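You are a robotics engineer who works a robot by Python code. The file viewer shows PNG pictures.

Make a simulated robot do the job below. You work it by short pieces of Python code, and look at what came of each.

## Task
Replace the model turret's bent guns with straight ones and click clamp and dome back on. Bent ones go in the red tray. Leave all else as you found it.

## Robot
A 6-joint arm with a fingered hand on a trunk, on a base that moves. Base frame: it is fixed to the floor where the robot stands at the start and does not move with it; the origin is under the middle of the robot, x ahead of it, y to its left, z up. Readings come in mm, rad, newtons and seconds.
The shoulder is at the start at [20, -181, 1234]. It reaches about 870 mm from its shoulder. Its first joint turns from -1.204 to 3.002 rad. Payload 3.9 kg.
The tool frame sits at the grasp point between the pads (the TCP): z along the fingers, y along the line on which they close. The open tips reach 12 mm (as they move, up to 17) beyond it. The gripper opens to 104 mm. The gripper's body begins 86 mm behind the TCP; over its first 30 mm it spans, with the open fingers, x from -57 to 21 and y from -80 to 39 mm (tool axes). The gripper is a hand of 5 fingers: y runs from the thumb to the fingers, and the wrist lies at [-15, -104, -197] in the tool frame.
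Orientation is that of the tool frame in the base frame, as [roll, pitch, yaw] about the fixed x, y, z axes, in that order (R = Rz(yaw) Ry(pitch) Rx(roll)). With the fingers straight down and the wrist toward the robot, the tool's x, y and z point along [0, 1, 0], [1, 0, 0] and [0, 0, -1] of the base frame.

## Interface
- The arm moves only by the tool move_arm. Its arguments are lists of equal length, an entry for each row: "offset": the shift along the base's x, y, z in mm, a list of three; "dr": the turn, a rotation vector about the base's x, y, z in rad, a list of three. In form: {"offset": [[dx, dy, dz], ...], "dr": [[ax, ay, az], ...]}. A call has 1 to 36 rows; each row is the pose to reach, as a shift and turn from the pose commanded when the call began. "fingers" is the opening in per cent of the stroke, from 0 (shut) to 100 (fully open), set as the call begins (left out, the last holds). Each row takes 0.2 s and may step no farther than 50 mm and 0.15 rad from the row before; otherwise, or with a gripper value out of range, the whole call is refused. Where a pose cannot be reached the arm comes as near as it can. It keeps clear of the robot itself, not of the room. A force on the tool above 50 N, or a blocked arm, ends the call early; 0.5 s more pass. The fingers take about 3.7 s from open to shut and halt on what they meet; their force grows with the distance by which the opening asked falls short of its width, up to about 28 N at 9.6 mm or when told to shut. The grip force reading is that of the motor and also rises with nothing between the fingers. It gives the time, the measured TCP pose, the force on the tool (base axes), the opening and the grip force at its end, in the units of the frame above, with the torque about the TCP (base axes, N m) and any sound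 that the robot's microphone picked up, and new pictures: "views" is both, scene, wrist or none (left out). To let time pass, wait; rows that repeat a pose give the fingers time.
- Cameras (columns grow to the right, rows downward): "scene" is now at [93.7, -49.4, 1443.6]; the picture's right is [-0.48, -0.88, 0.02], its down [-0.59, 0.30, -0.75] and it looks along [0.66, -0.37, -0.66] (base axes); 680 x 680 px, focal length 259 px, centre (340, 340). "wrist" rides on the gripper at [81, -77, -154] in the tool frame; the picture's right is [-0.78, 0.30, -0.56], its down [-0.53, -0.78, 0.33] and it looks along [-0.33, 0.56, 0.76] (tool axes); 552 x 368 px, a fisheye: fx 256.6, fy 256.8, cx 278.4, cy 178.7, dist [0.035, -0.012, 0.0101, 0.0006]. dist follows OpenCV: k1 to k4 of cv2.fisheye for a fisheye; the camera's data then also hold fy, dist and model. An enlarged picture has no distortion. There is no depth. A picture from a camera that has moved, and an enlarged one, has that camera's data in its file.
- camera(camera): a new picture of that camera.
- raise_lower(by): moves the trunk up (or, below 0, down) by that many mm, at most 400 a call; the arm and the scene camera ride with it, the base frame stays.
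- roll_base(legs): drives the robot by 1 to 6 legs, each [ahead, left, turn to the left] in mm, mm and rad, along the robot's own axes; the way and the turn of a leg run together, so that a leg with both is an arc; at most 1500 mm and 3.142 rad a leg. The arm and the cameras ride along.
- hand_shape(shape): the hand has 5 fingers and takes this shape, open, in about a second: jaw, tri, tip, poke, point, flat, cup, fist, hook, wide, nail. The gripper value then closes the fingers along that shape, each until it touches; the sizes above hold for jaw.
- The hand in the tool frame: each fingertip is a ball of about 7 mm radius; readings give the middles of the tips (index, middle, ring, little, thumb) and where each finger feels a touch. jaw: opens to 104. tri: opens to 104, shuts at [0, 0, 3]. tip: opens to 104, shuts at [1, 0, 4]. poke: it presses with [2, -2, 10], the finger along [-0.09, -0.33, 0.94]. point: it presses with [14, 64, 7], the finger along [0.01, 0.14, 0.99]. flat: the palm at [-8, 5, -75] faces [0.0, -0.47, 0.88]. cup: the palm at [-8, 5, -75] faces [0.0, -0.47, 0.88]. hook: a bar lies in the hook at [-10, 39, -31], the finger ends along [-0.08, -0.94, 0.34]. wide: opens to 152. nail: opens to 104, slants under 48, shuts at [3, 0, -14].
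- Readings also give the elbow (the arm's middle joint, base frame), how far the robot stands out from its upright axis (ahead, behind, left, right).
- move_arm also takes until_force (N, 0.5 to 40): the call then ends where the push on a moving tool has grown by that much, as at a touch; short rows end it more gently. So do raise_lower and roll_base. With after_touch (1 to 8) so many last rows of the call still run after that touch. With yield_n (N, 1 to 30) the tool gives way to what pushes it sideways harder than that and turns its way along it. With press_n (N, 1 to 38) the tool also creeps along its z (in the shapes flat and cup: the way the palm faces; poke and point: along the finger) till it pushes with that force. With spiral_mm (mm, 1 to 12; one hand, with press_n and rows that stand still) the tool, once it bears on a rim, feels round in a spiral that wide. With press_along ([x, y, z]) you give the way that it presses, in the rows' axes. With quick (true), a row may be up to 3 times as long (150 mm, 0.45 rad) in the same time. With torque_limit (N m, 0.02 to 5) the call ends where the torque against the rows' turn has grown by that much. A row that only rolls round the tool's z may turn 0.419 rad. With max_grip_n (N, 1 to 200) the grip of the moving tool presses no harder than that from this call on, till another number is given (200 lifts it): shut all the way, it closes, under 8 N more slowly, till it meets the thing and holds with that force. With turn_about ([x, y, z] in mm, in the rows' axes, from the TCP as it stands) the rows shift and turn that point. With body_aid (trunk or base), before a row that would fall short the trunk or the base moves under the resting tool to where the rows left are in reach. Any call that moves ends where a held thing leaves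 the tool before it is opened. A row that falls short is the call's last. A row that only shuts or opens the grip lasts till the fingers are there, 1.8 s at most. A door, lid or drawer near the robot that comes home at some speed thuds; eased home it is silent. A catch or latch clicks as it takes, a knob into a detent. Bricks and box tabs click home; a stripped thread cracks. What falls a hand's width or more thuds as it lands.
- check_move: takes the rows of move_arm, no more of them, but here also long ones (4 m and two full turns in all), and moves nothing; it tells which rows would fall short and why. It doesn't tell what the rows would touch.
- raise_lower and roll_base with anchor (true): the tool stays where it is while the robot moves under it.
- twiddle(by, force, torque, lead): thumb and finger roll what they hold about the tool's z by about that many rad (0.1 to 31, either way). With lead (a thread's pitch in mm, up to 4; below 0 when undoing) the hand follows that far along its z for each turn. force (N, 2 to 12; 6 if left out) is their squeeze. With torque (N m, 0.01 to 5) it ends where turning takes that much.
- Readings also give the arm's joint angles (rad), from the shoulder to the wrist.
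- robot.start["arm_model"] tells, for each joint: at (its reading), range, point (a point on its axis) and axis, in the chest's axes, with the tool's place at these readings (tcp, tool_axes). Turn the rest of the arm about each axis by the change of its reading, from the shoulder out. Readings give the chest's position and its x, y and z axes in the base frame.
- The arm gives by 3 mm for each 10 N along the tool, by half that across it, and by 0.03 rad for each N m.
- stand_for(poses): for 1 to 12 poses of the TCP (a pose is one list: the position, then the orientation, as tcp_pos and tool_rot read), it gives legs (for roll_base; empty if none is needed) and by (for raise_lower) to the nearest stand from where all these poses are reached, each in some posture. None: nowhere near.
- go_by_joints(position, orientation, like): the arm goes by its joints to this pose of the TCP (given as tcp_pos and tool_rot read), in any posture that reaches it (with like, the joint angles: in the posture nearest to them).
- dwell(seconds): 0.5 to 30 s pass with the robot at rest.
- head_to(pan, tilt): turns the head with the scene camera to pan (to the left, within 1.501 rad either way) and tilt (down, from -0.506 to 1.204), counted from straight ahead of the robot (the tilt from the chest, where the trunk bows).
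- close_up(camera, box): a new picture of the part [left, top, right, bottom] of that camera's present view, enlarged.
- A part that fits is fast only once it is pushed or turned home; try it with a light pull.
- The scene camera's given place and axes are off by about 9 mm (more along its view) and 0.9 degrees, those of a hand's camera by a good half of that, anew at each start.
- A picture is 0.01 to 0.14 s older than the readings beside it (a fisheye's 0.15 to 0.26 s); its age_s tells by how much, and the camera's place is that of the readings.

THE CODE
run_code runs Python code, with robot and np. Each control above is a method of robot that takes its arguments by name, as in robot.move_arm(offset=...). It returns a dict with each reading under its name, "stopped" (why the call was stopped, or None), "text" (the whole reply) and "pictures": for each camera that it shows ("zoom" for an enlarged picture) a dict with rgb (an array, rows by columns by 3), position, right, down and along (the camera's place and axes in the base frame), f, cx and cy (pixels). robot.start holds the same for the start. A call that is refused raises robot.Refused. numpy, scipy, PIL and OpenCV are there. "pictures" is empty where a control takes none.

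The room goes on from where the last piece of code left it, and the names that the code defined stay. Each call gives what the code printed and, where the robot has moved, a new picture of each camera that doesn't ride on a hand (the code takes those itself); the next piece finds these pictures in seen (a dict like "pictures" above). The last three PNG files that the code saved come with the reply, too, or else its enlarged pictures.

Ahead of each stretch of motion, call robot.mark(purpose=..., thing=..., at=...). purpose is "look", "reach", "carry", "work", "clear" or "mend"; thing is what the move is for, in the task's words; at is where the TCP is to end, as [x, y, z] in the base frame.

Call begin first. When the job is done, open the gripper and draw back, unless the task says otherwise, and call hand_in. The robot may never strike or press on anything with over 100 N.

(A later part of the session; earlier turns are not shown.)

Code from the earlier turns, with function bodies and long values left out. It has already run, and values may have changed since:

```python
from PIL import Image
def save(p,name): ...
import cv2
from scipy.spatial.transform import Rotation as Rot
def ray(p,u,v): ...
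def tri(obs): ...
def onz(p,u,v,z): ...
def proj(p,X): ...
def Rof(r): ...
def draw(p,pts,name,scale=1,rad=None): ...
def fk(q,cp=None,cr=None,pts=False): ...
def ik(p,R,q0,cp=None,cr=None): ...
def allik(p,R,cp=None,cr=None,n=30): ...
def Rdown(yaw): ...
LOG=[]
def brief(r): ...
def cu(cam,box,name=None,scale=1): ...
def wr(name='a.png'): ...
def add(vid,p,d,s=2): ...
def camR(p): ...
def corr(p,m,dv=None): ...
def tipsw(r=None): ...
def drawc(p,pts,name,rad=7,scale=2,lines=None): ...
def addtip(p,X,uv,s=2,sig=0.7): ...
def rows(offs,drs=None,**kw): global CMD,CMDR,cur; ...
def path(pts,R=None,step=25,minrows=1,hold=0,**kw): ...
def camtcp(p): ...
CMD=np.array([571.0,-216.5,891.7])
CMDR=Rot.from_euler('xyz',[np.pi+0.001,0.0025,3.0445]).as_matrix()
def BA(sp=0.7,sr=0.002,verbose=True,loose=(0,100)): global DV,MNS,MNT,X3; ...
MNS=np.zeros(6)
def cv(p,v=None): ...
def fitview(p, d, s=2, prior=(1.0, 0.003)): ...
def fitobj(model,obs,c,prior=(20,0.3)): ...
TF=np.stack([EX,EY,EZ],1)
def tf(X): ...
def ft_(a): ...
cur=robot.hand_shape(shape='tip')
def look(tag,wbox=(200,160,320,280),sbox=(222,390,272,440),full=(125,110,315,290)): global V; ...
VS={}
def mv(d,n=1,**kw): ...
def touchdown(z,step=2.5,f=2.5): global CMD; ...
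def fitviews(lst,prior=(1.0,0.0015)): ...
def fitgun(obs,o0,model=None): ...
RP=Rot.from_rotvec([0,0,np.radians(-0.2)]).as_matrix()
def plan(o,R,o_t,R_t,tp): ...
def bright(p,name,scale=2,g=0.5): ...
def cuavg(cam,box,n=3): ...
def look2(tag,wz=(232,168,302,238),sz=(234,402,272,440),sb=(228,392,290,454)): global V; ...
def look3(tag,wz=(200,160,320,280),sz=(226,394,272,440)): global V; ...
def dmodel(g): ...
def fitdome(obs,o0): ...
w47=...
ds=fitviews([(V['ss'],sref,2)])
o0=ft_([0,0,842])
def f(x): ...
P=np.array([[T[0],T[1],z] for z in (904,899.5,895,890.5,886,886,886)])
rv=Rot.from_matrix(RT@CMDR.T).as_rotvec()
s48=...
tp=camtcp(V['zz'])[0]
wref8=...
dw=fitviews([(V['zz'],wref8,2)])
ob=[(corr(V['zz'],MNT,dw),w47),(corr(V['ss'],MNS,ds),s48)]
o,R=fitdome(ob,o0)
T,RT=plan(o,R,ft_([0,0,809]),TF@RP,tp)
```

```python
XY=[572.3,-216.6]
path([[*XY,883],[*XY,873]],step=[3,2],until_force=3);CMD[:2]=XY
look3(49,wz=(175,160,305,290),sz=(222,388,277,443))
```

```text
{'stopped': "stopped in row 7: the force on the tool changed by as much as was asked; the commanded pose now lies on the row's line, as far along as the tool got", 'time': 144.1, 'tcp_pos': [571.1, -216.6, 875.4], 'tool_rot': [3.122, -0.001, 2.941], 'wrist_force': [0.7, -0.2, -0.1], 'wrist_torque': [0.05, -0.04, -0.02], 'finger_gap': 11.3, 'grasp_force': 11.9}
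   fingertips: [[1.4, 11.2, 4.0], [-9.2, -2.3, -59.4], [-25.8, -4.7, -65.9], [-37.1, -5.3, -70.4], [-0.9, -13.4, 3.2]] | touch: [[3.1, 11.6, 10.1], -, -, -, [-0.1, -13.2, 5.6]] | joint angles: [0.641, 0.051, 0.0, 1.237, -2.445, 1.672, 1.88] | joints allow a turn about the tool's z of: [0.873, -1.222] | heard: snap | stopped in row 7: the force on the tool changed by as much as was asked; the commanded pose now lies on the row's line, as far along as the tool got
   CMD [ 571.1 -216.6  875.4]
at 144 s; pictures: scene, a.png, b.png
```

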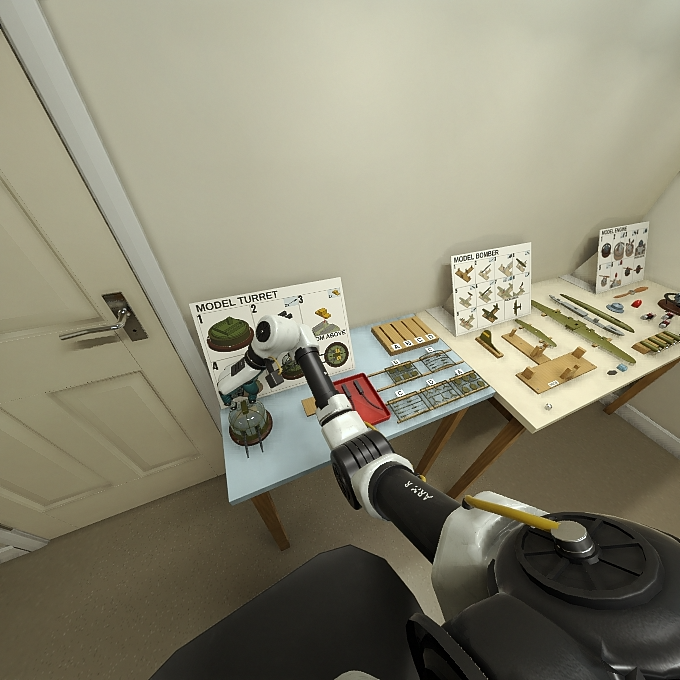

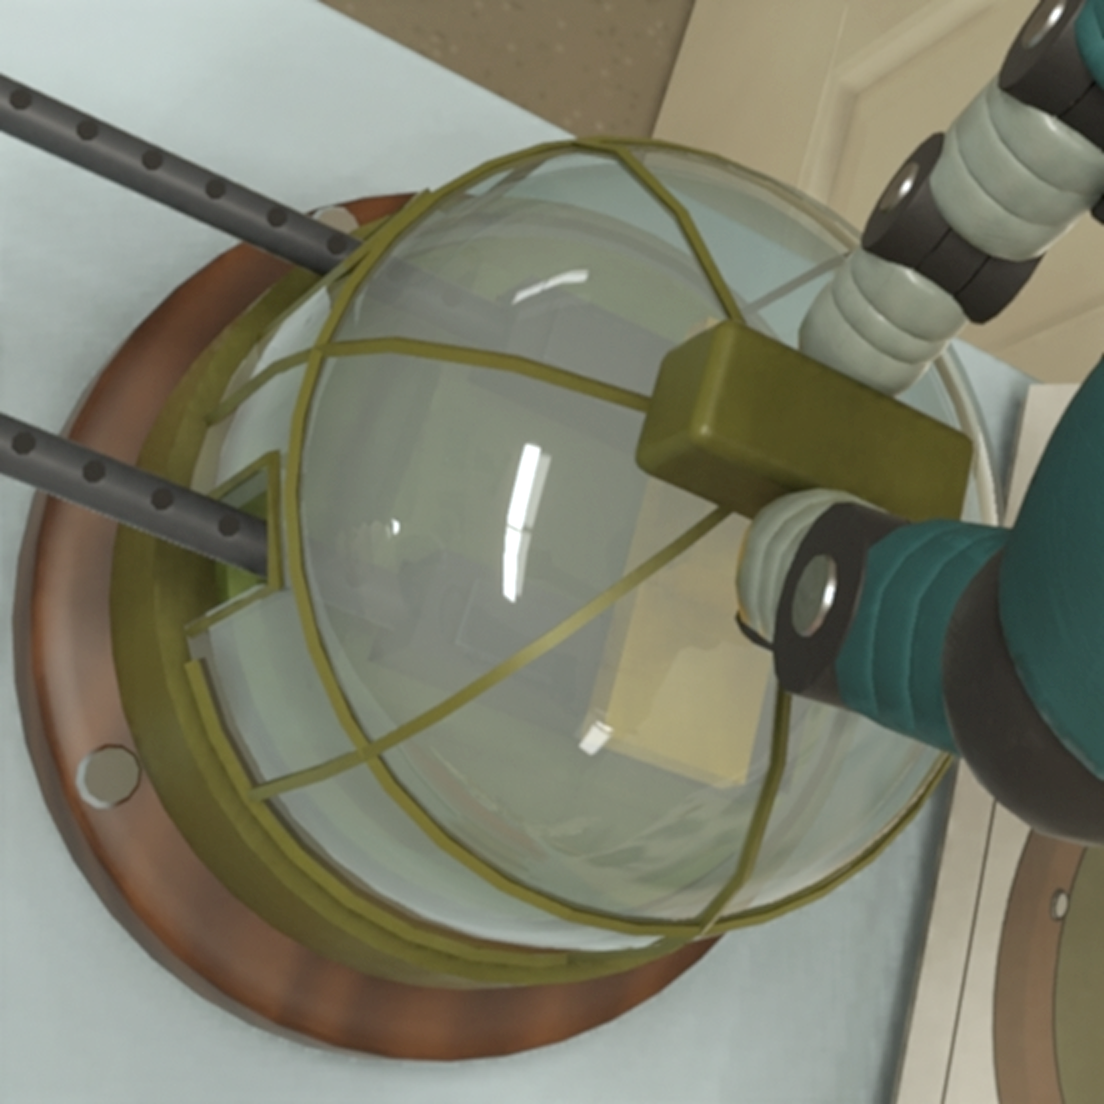

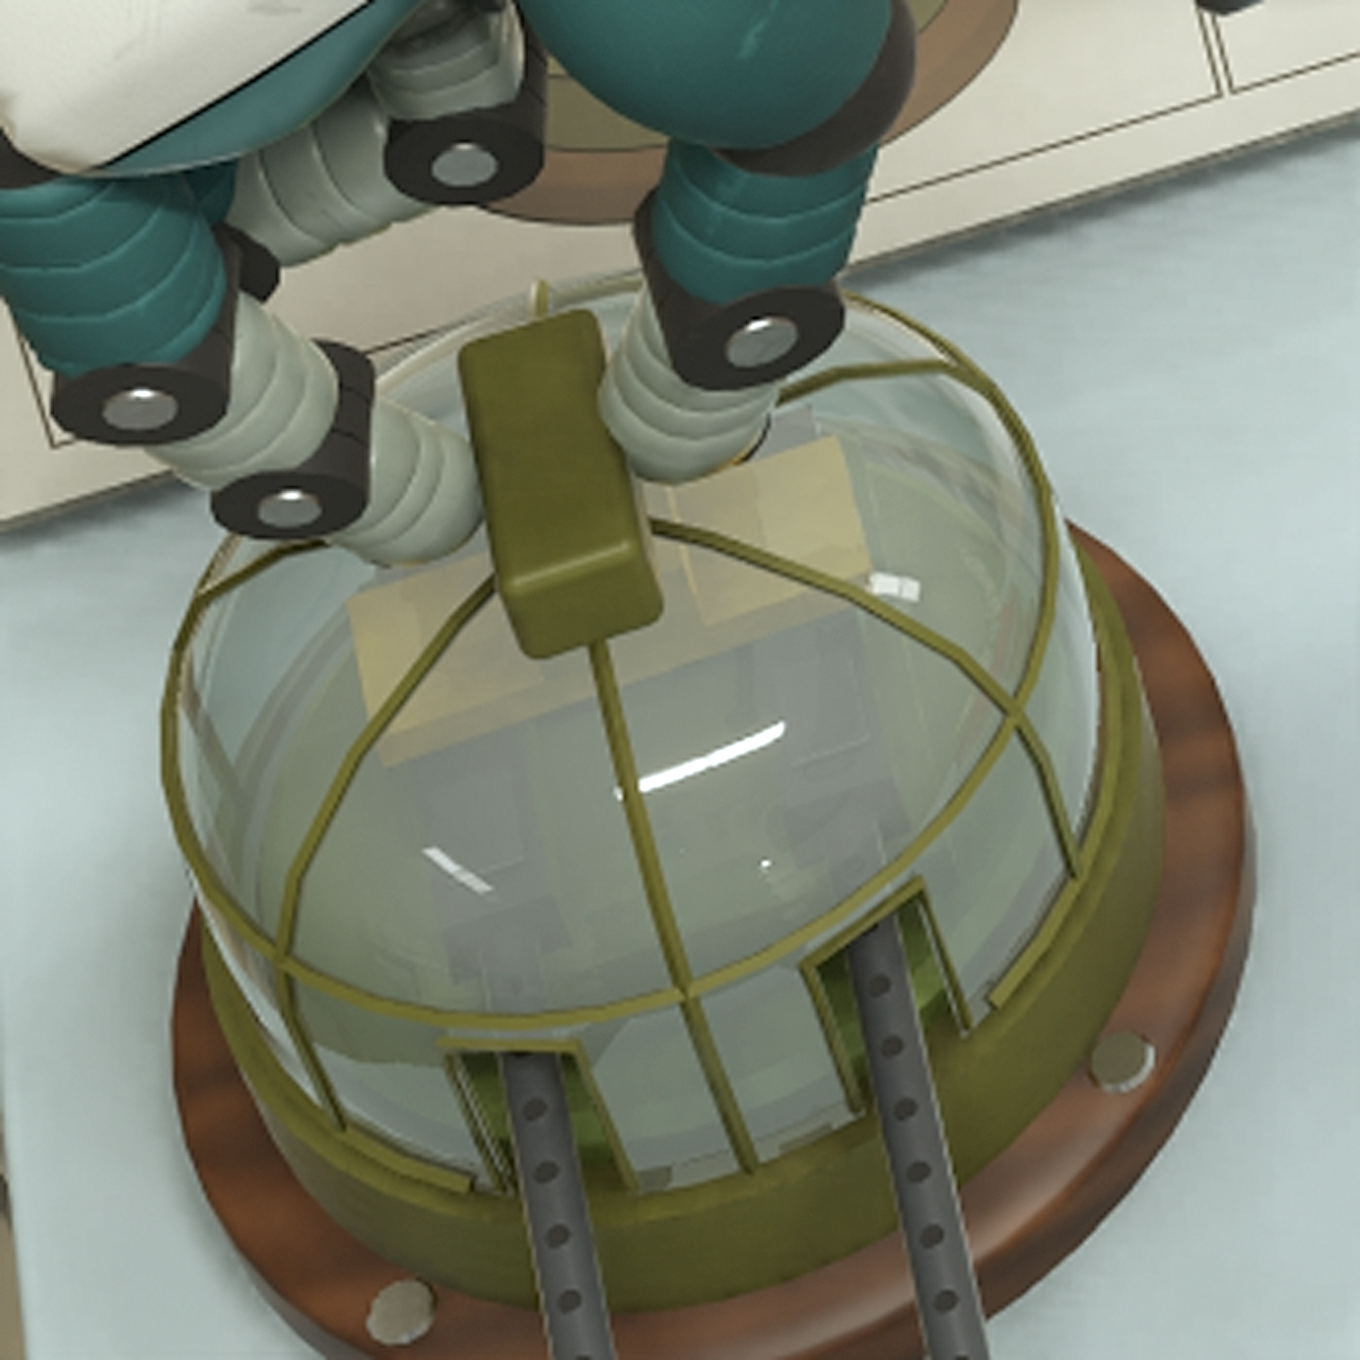

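```python
s49={'ribF':(683,992),'ribFR':(1013,718),'ribFL':(282,963),'hBL':(456,348),'hBR':(595,307),'hFR':(638,544),'hFL':(503,585),'Fb':(750,1172),'FRb':(1076,877),'sRtl':(805,968),'sRtr':(918,881),'sRbl':(858,1112),'sRbr':(966,1031),'sLtl':(441,1044),'sLtr':(576,1045),'sLbl':(503,1191),'sLbr':(635,1190),'FLb':(342,1129)}
wref9={'s2':(107,776),'hl8':(337,244),'hl7':(277,217),'hl5':(152,159),'hl3':(20,98),'hr8':(228,525),'hr7':(162,498),'hr5':(23,442),'wBR':(745,783)}
dw=fitviews([(V['zz'],wref9,2)])
o,R=fitdome([(corr(V['zz'],MNT,dw),w47),(corr(V['ss'],MNS,ds),s49)],o0)
robot.mark(purpose='work',thing='dome',at=[571.5,-216.6,876])
rows([[-0.4,0,1.3]]*4)
look3(50,wz=(175,160,305,290),sz=(222,388,277,443))
def shift(a,b,box):
    x0,y0,x1,y1=[v//2 for v in box];A=cv2.cvtColor(a['rgb'],cv2.COLOR_RGB2GRAY)[y0:y1,x0:x1].astype(np.float32);B=cv2.cvtColor(b['rgb'],cv2.COLOR_RGB2GRAY)[y0:y1,x0:x1].astype(np.float32)
    return np.round(cv2.phaseCorrelate(A,B,cv2.createHanningWindow(A.shape[::-1],cv2.CV_32F))[0],2)
for n,b in (('dome rib',(600,900,780,1080)),('handle',(480,500,680,680)),('screw',(1040,980,1200,1140)),('finger',(660,260,860,420))): print(n,shift(VS[49]['ss'],V['ss'],b))
```

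```text
view corr [ 1.4  1.5 -0.4] [ 1.2  0.8 -2.3] [1.  0.7 1.1 1.4 2.3 0.3 0.7 1.6 3.3]
dome [ 569.9 -218.2  809.2] turret [  0.3   0.1 809.2] rot(turret) deg [-0.   0.1  0. ] [0.2 0.2 0.4 0.2 0.6 0.1 0.4 0.3 0.2 0.4 0.2 0.3 0.3 0.3 0.3 0.4 0.6 0.4
 0.6 0.3 0.1 0.3 0.1 0.3 0.2 0.1 0.2 0.2 0.3 0.1]
{'stopped': None, 'time': 145.0, 'tcp_pos': [570.9, -216.7, 875.5], 'tool_rot': [3.122, 0.001, 2.939], 'wrist_force': [2.3, 0.2, -3.5], 'wrist_torque': [0.09, -0.03, -0.06], 'finger_gap': 11.3, 'grasp_force': 11.9}
   mean force: [2.09, 0.7, -3.13] | fingertips: [[1.4, 11.2, 4.0], [-9.2, -2.3, -59.4], [-25.8, -4.7, -65.9], [-37.1, -5.3, -70.4], [-1.1, -13.9, 2.5]] | touch: [[2.6, 12.0, 10.7], -, -, -, [0.3, -12.0, 6.3]] | joint angles: [0.637, 0.051, 0.0, 1.244, -2.443, 1.674, 1.881] | joints allow a turn about the tool's z of: [0.873, -1.222]
   CMD [ 571.9 -216.6  876.7]
dome rib [-0.06  1.92]
handle [0.   1.51]
screw [0.09 1.42]
finger [0.19 1.85]
at 145 s; pictures: scene, a.png, b.png
```

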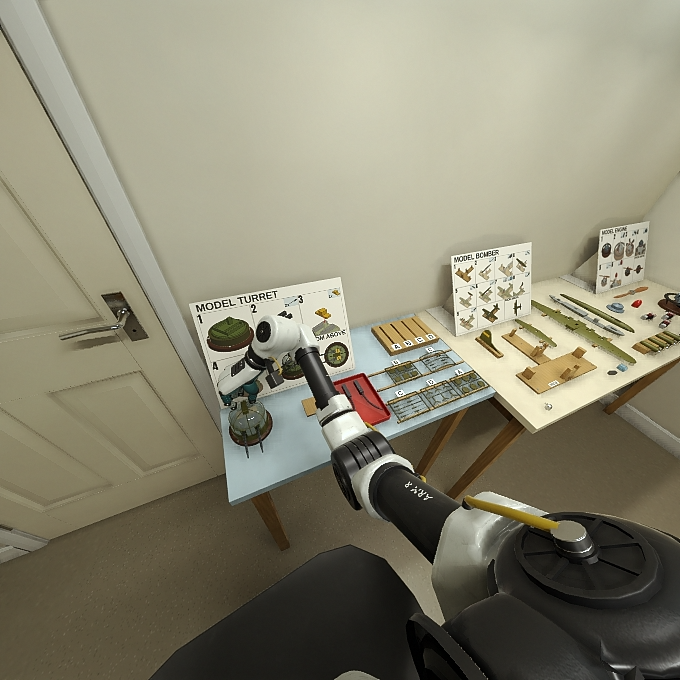

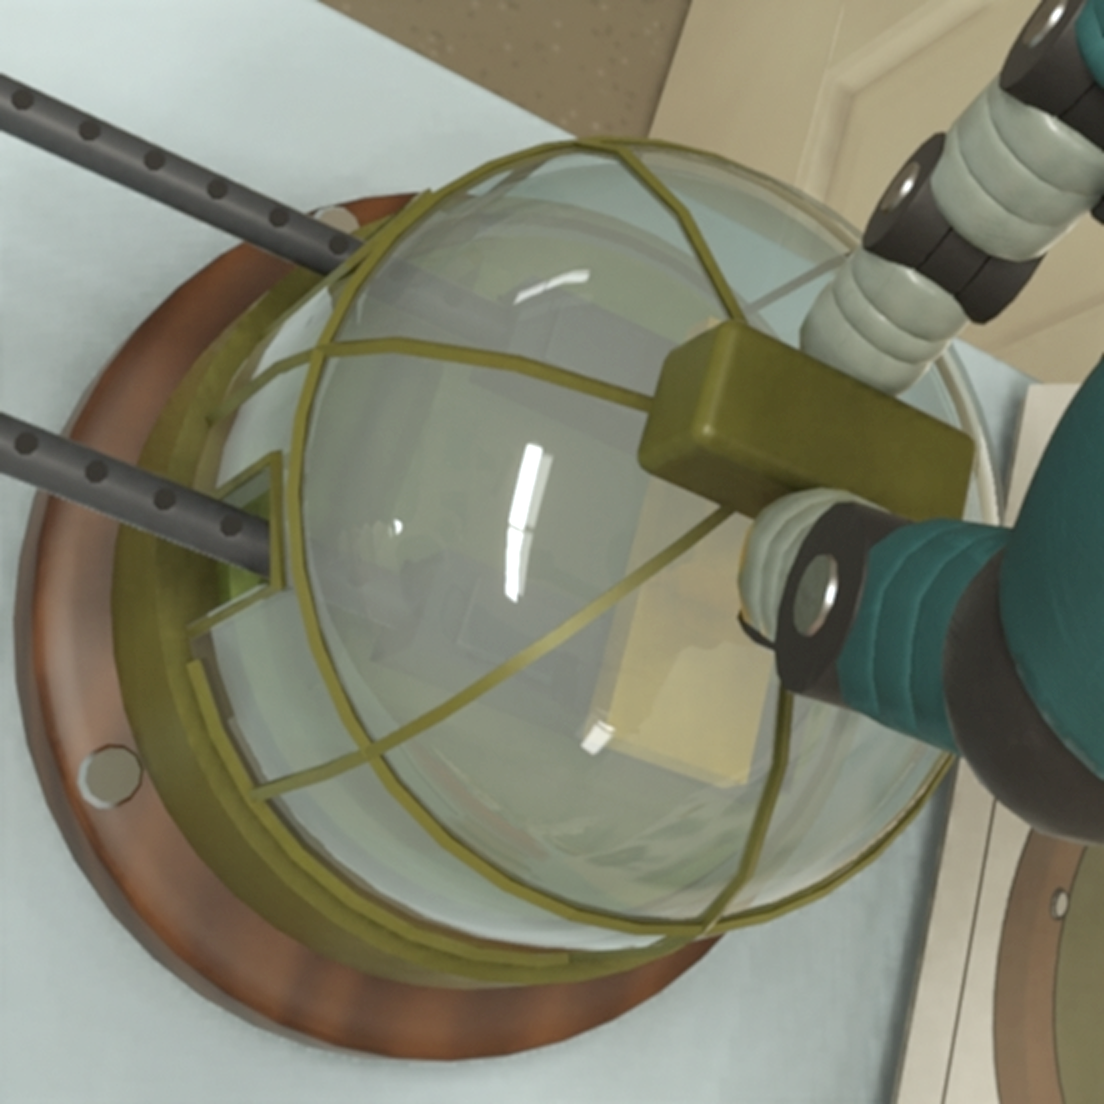

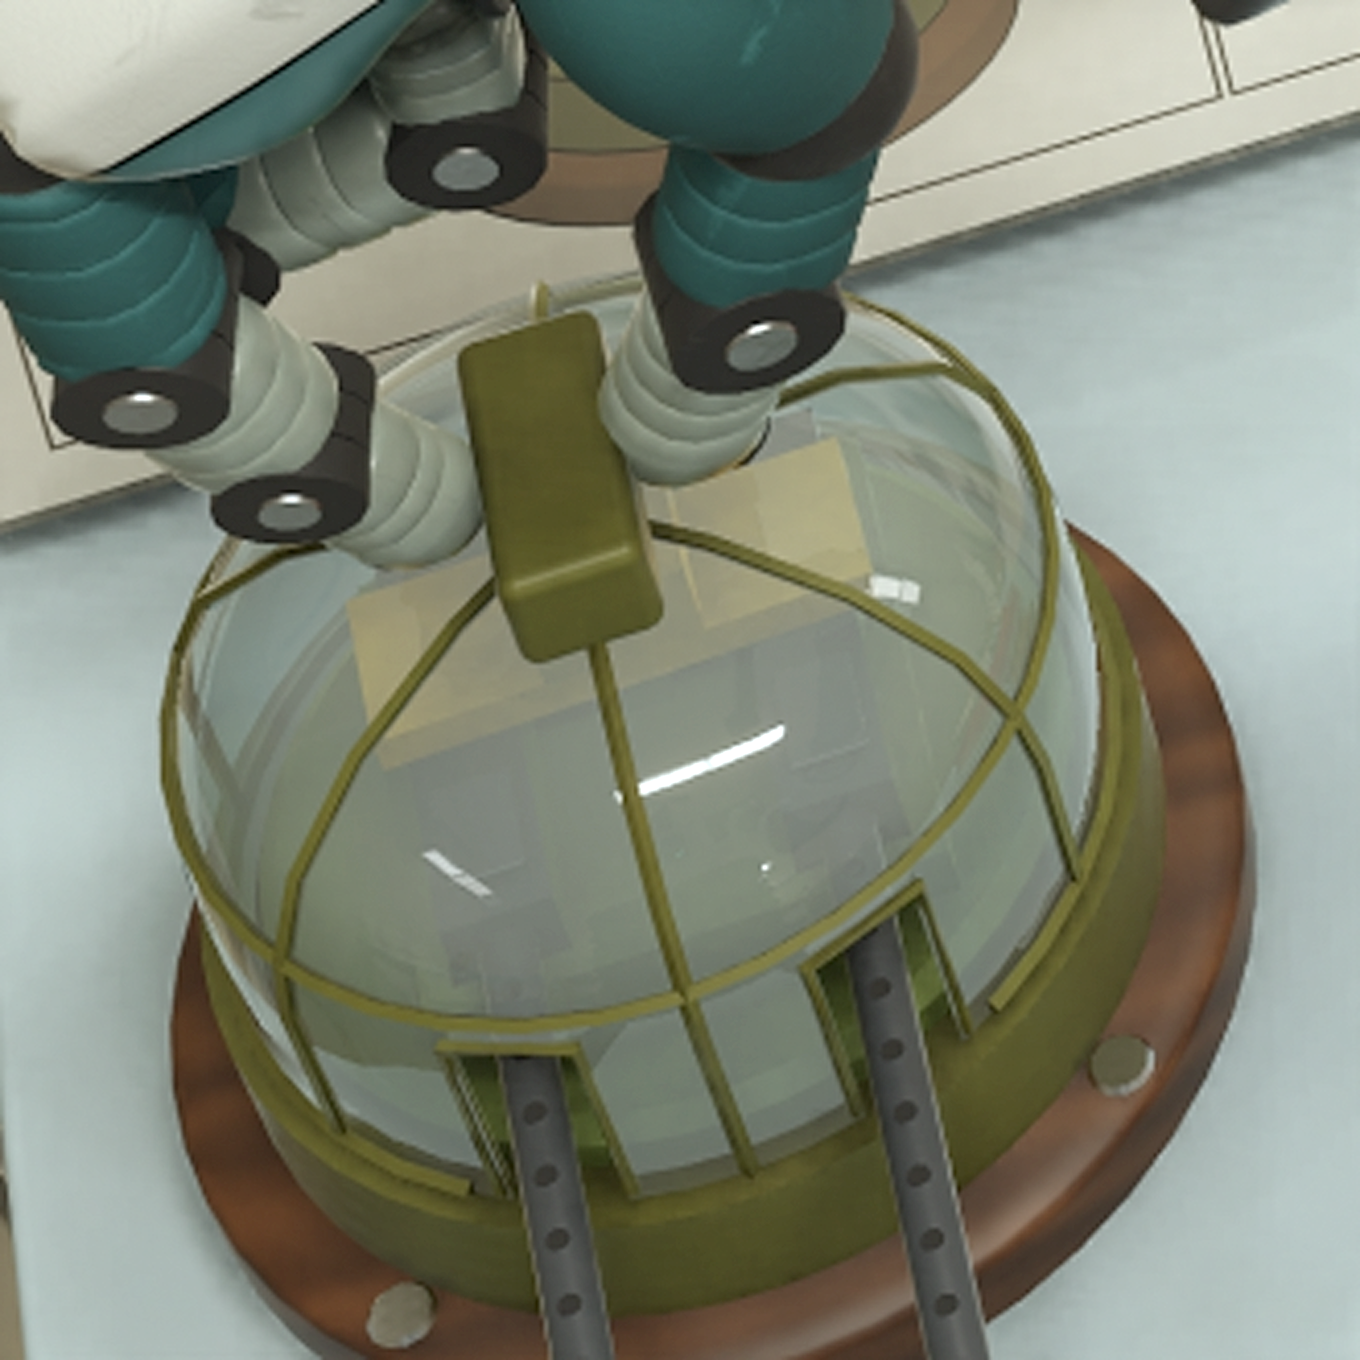

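```python
P=[[571,-217,892],[566,-218,915],[552,-222,940],[525,-232,962],[490,-246,978],[455,-260,987],[430,-270,990]]
chk=robot.check_move(offset=(np.array(P)-CMD).tolist(),dr=[[0,0,0]]*len(P))['text'];print(chk)
if chk.startswith('every row'):
    robot.mark(purpose='clear',thing='dome',at=P[-1])
    rows([[0,0,0]],fingers=30)
    path(P,step=45,fingers=100)
    look3(51,wz=(175,120,305,250),sz=(214,392,286,464))
    cu('scene',(190,270,500,520),'c.png',2)
    cu('scene',(300,355,400,455),'a.png',2)
```

```text
every row is in reach
fingertips at the last pose, as now bent (base frame): [[431.0, -259.0, 987.0], [438.0, -275.0, 1050.0], [453.0, -281.0, 1055.0], [465.0, -284.0, 1061.0], [429.0, -284.0, 987.0]]
{'stopped': None, 'time': 147.1, 'tcp_pos': [571.3, -216.8, 875.5], 'tool_rot': [3.125, 0.001, 2.941], 'wrist_force': [0.6, -0.5, 0.2], 'wrist_torque': [-0.04, 0.01, 0.03], 'finger_gap': 31.8, 'grasp_force': 0.1}
   mean force: [0.1, 0.17, -0.81] | fingertips: [[0.0, 23.2, 3.3], [-8.2, -3.8, -46.3], [-25.0, -6.6, -55.8], [-36.0, -7.8, -61.5], [0.0, -24.3, 3.1]] | joint angles: [0.642, 0.051, 0.0, 1.237, -2.447, 1.672, 1.88] | joints allow a turn about the tool's z of: [0.873, -1.222]
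   CMD [ 571.9 -216.6  876.7]
{'stopped': None, 'time': 148.9, 'tcp_pos': [428.3, -270.2, 991.6], 'tool_rot': [3.125, 0.003, 2.939], 'wrist_force': [-0.8, 0.6, -0.5], 'wrist_torque': [-0.05, -0.01, 0.02], 'finger_gap': 101.2, 'grasp_force': 0.0}
   fingertips: [[-0.2, 55.9, 3.3], [-8.2, -3.8, -46.3], [-25.0, -6.6, -55.8], [-36.0, -7.8, -61.5], [0.0, -60.3, 1.9]] | joint angles: [0.478, 0.281, 0.0, 1.941, -2.089, 1.997, 2.325] | joints allow a turn about the tool's z of: [0.698, 0.0]
   CMD [ 430. -270.  990.]
at 149 s; pictures: scene, b.png, c.png, a.png
```

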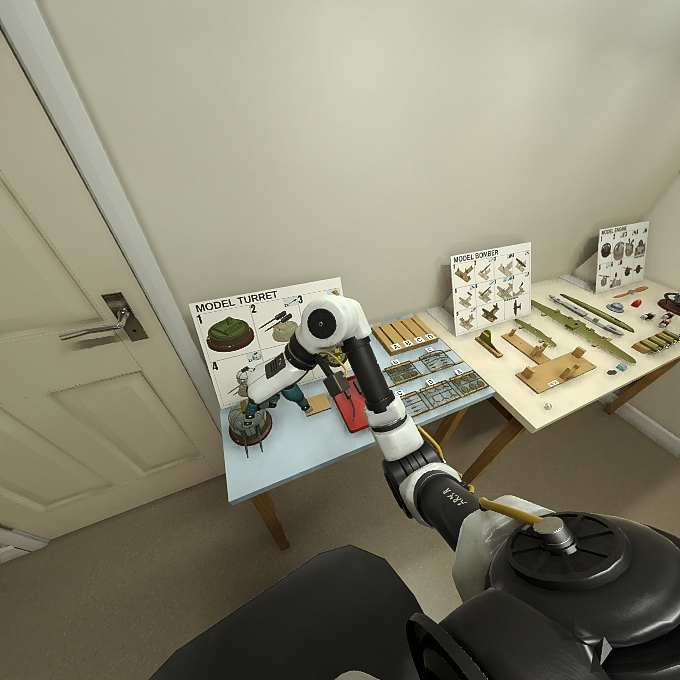

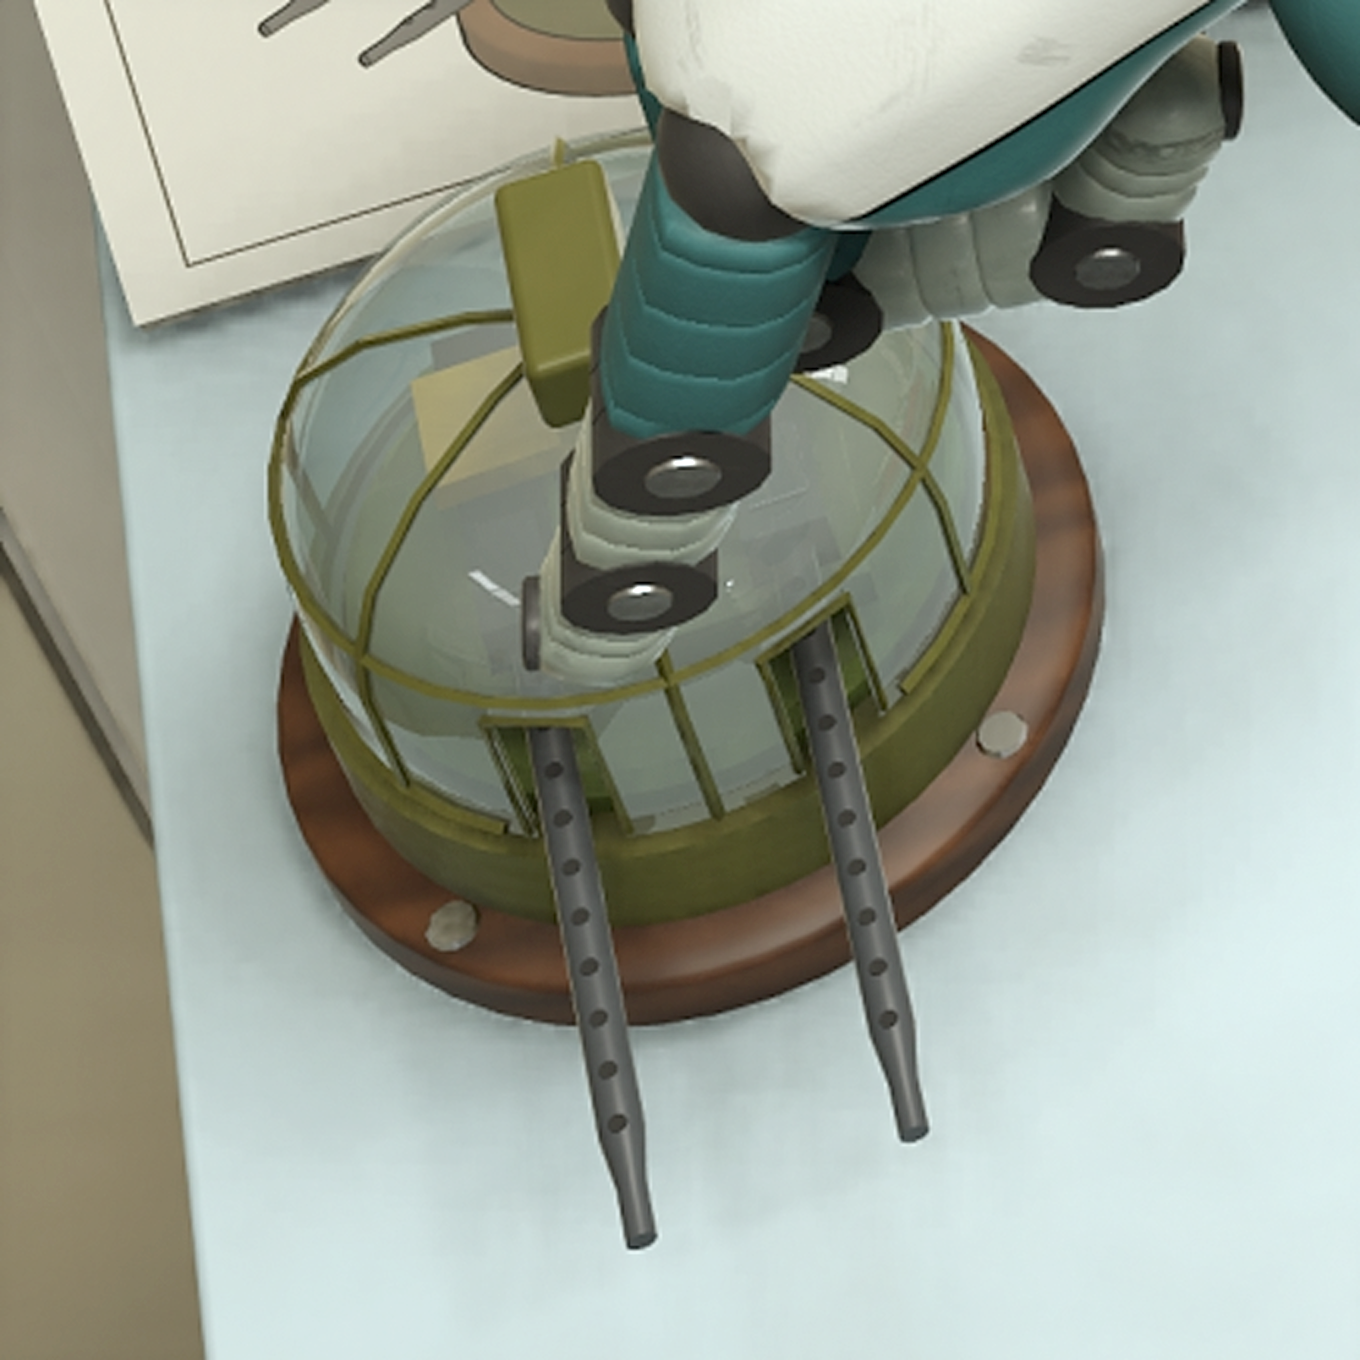

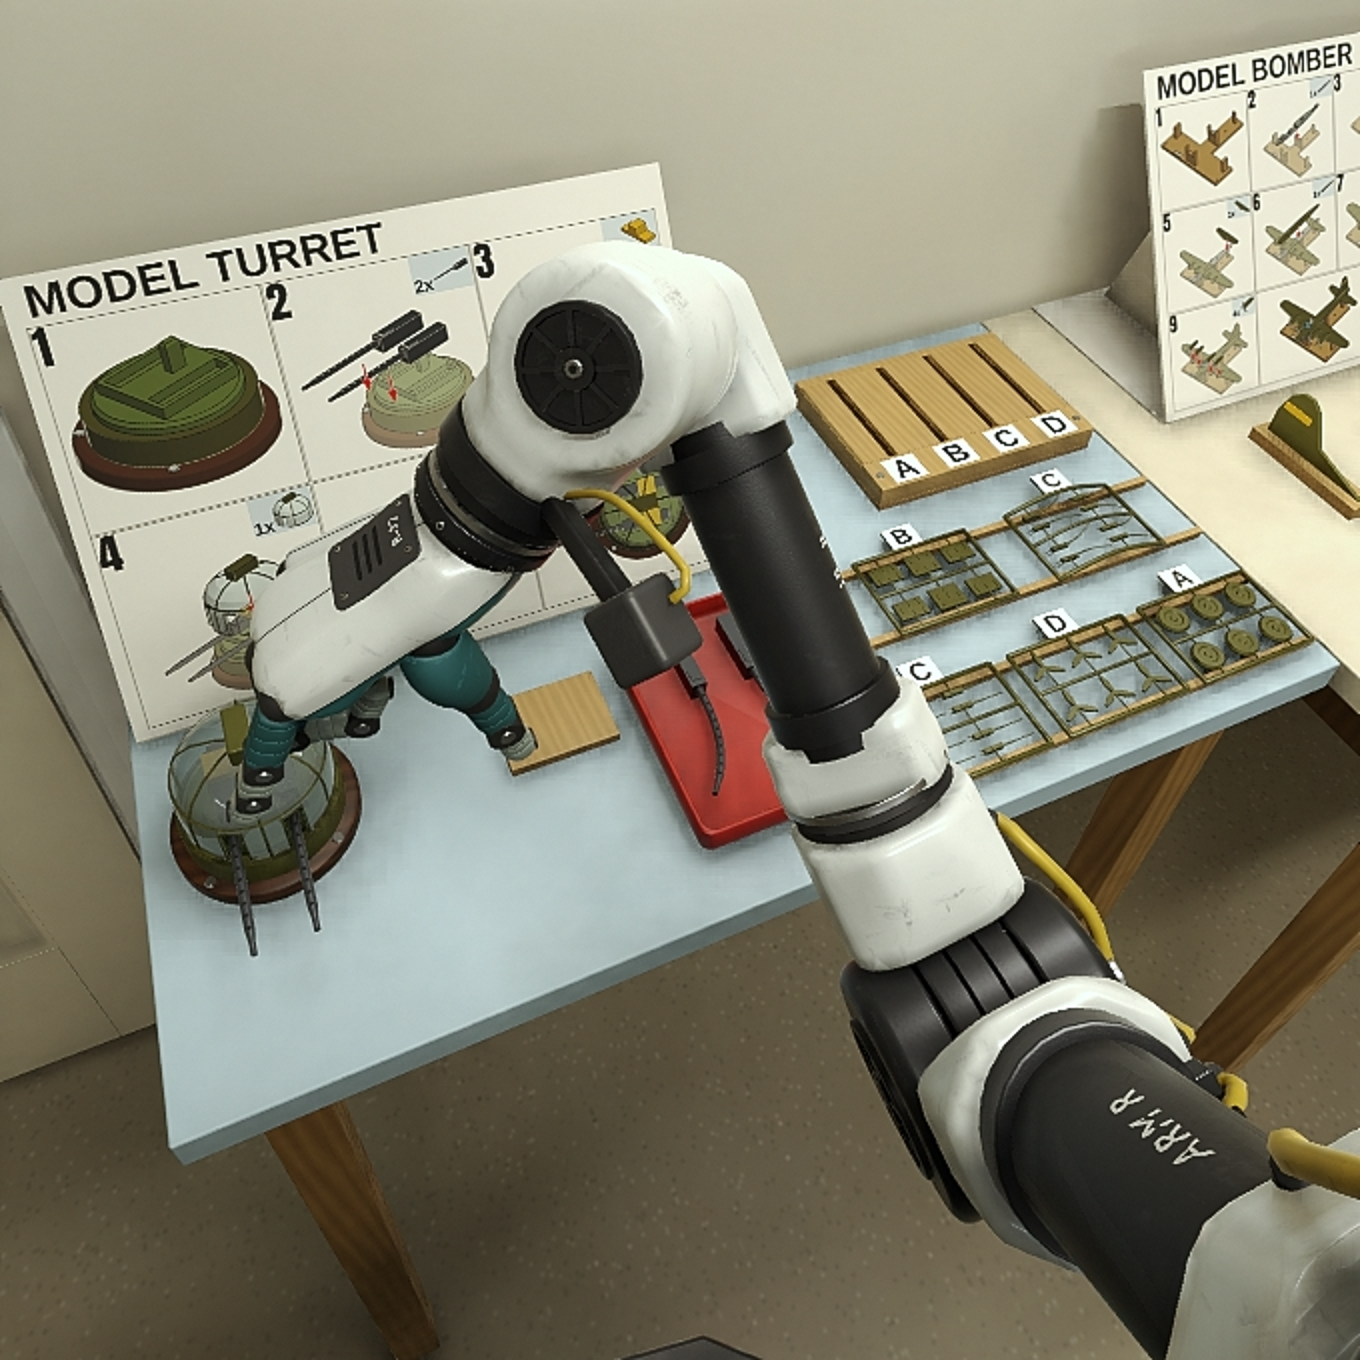

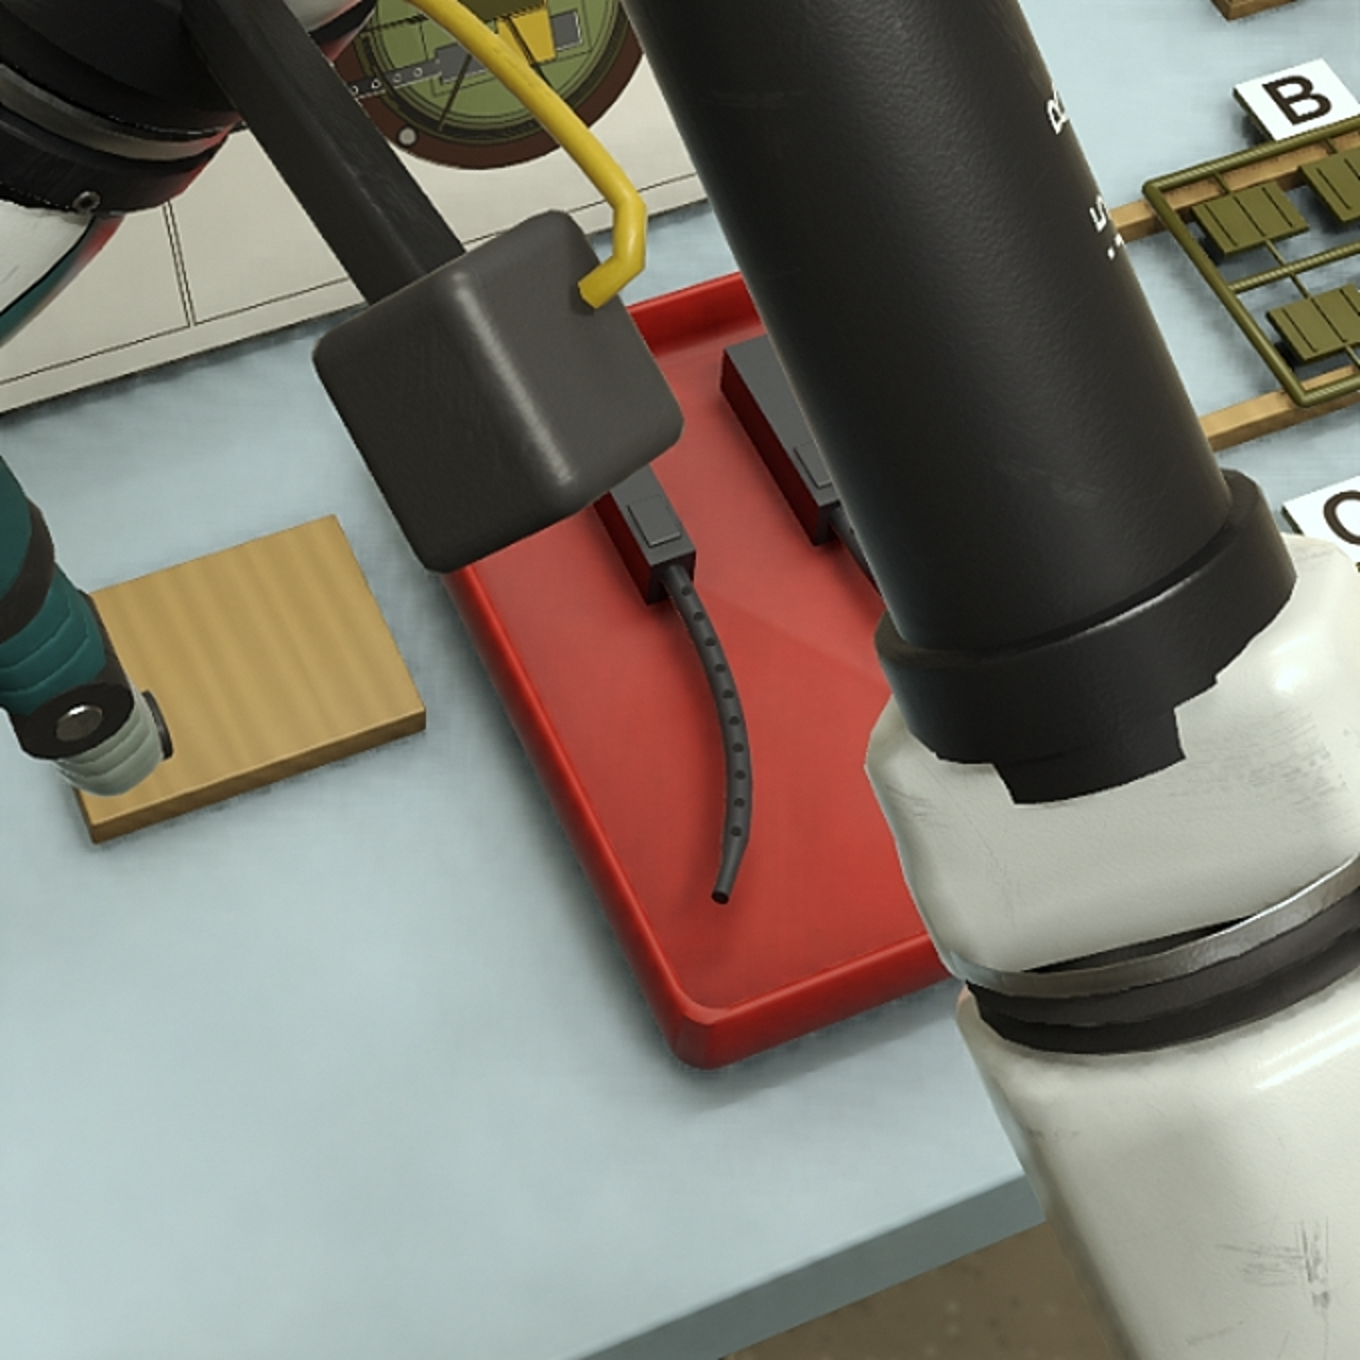

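```python
p0=robot.start['pictures']['scene']
Image.fromarray(p0['rgb']).resize((1360,1360),Image.BICUBIC).save('a.png')
p1=robot.camera(camera='scene')['pictures']['scene']
Image.fromarray(p1['rgb']).resize((1360,1360),Image.BICUBIC).save('b.png')
p=robot.camera(camera='wrist')['pictures']['wrist']
Image.fromarray(p['rgb']).resize((1104,736),Image.BICUBIC).save('c.png')
print([(r['time'],l) for c,r in LOG for l in r['text'].split('\n') if l.startswith('heard')])
print(max(np.linalg.norm(r['wrist_force']) for c,r in LOG))
```

```text
[(21.8, 'heard: pop'), (43.0, 'heard: pop'), (125.7, 'heard: snap'), (144.1, 'heard: snap')]
9.742176348229384
at 149 s; pictures: a.png, b.png, c.png
```

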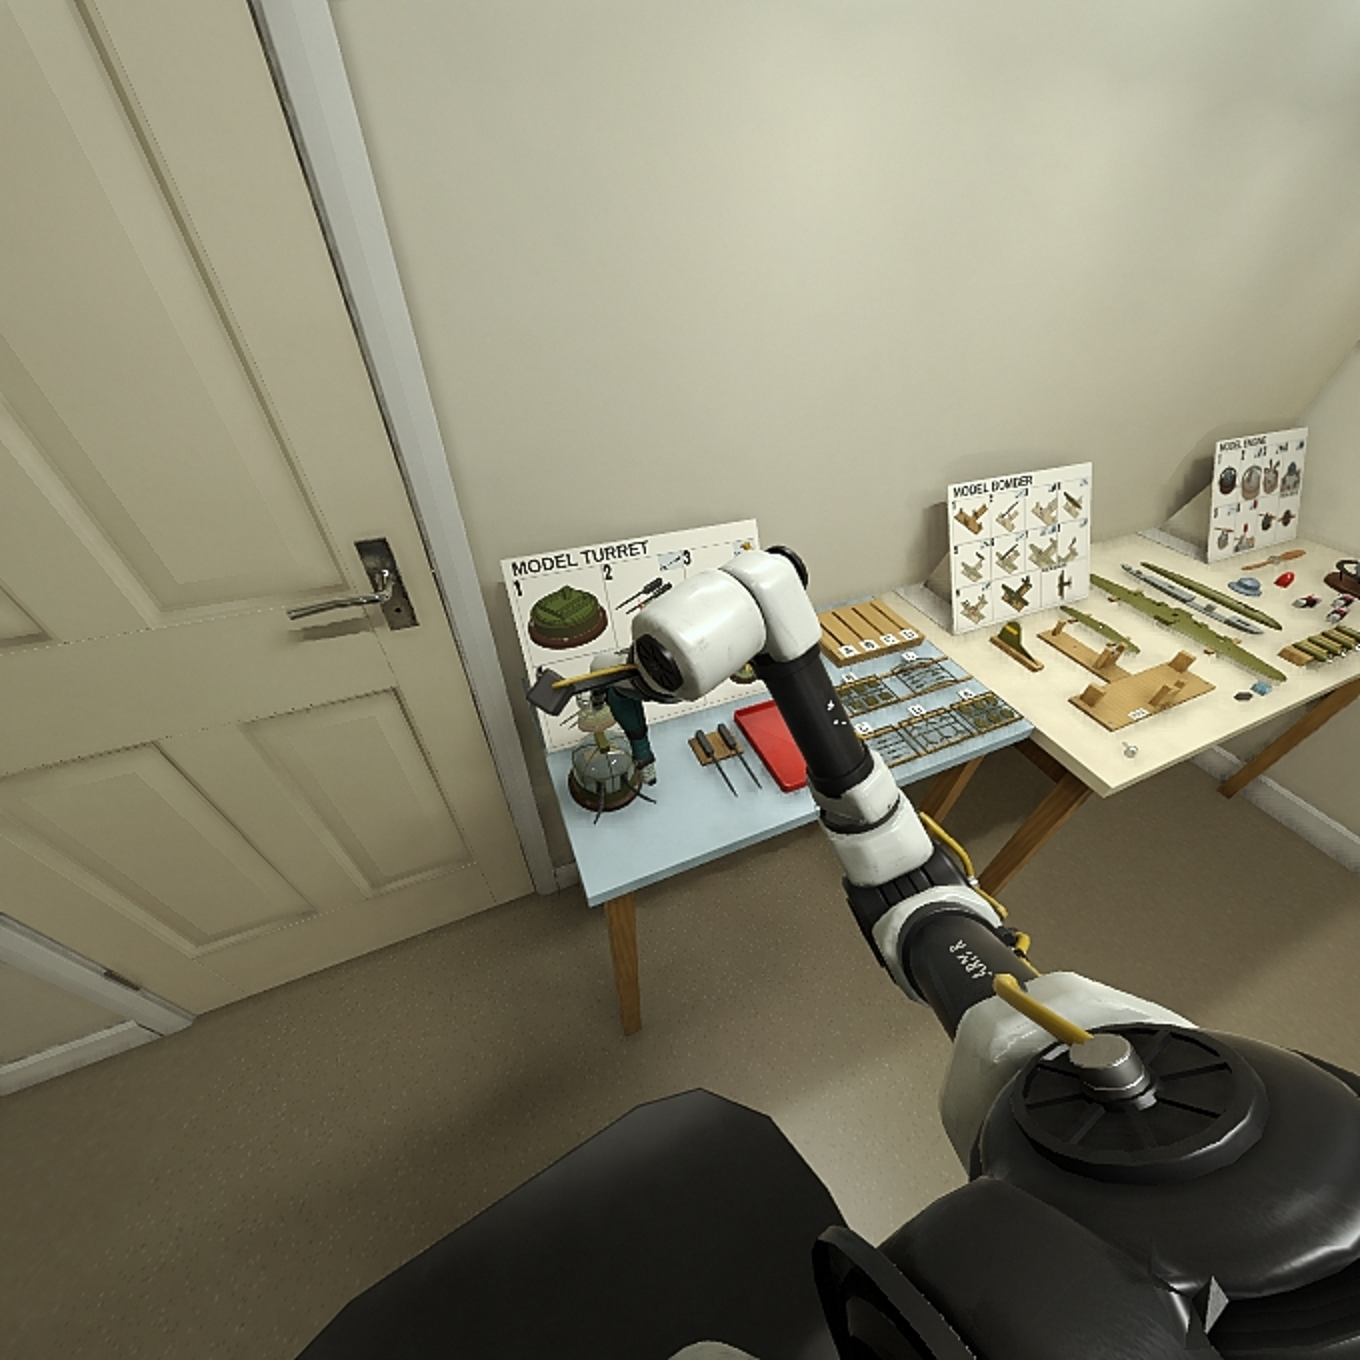

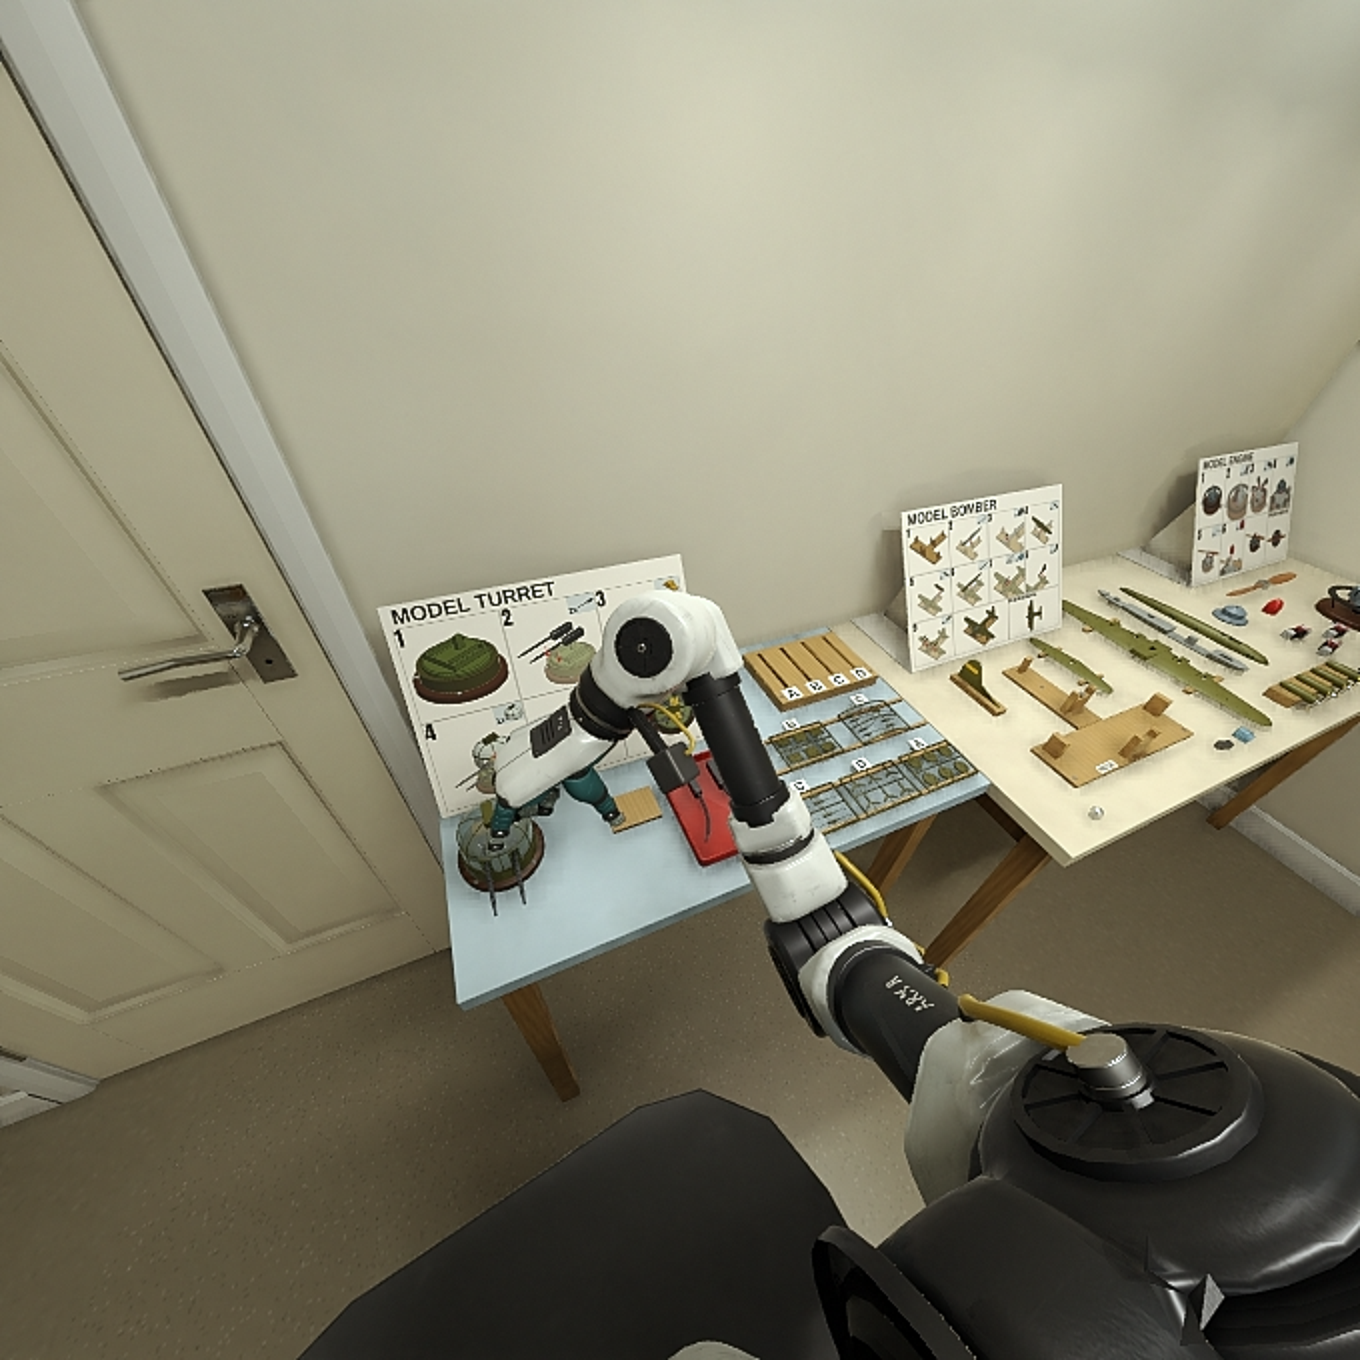

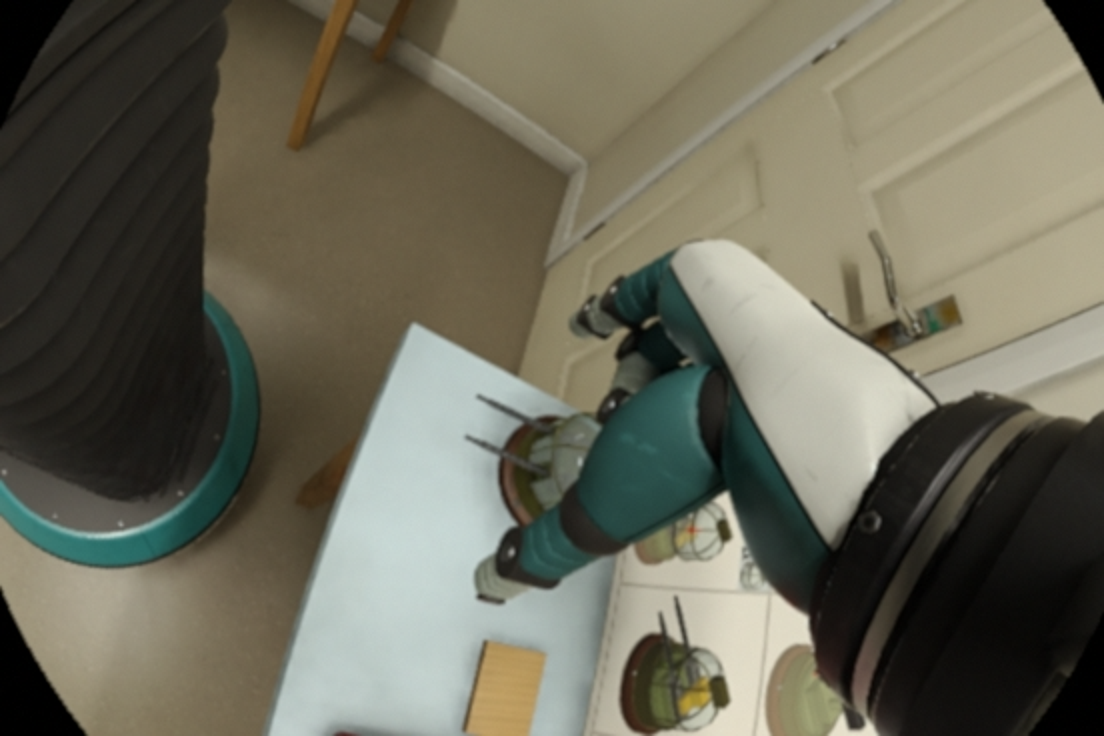

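Request:
hand_in()

```text
Handed in.
```

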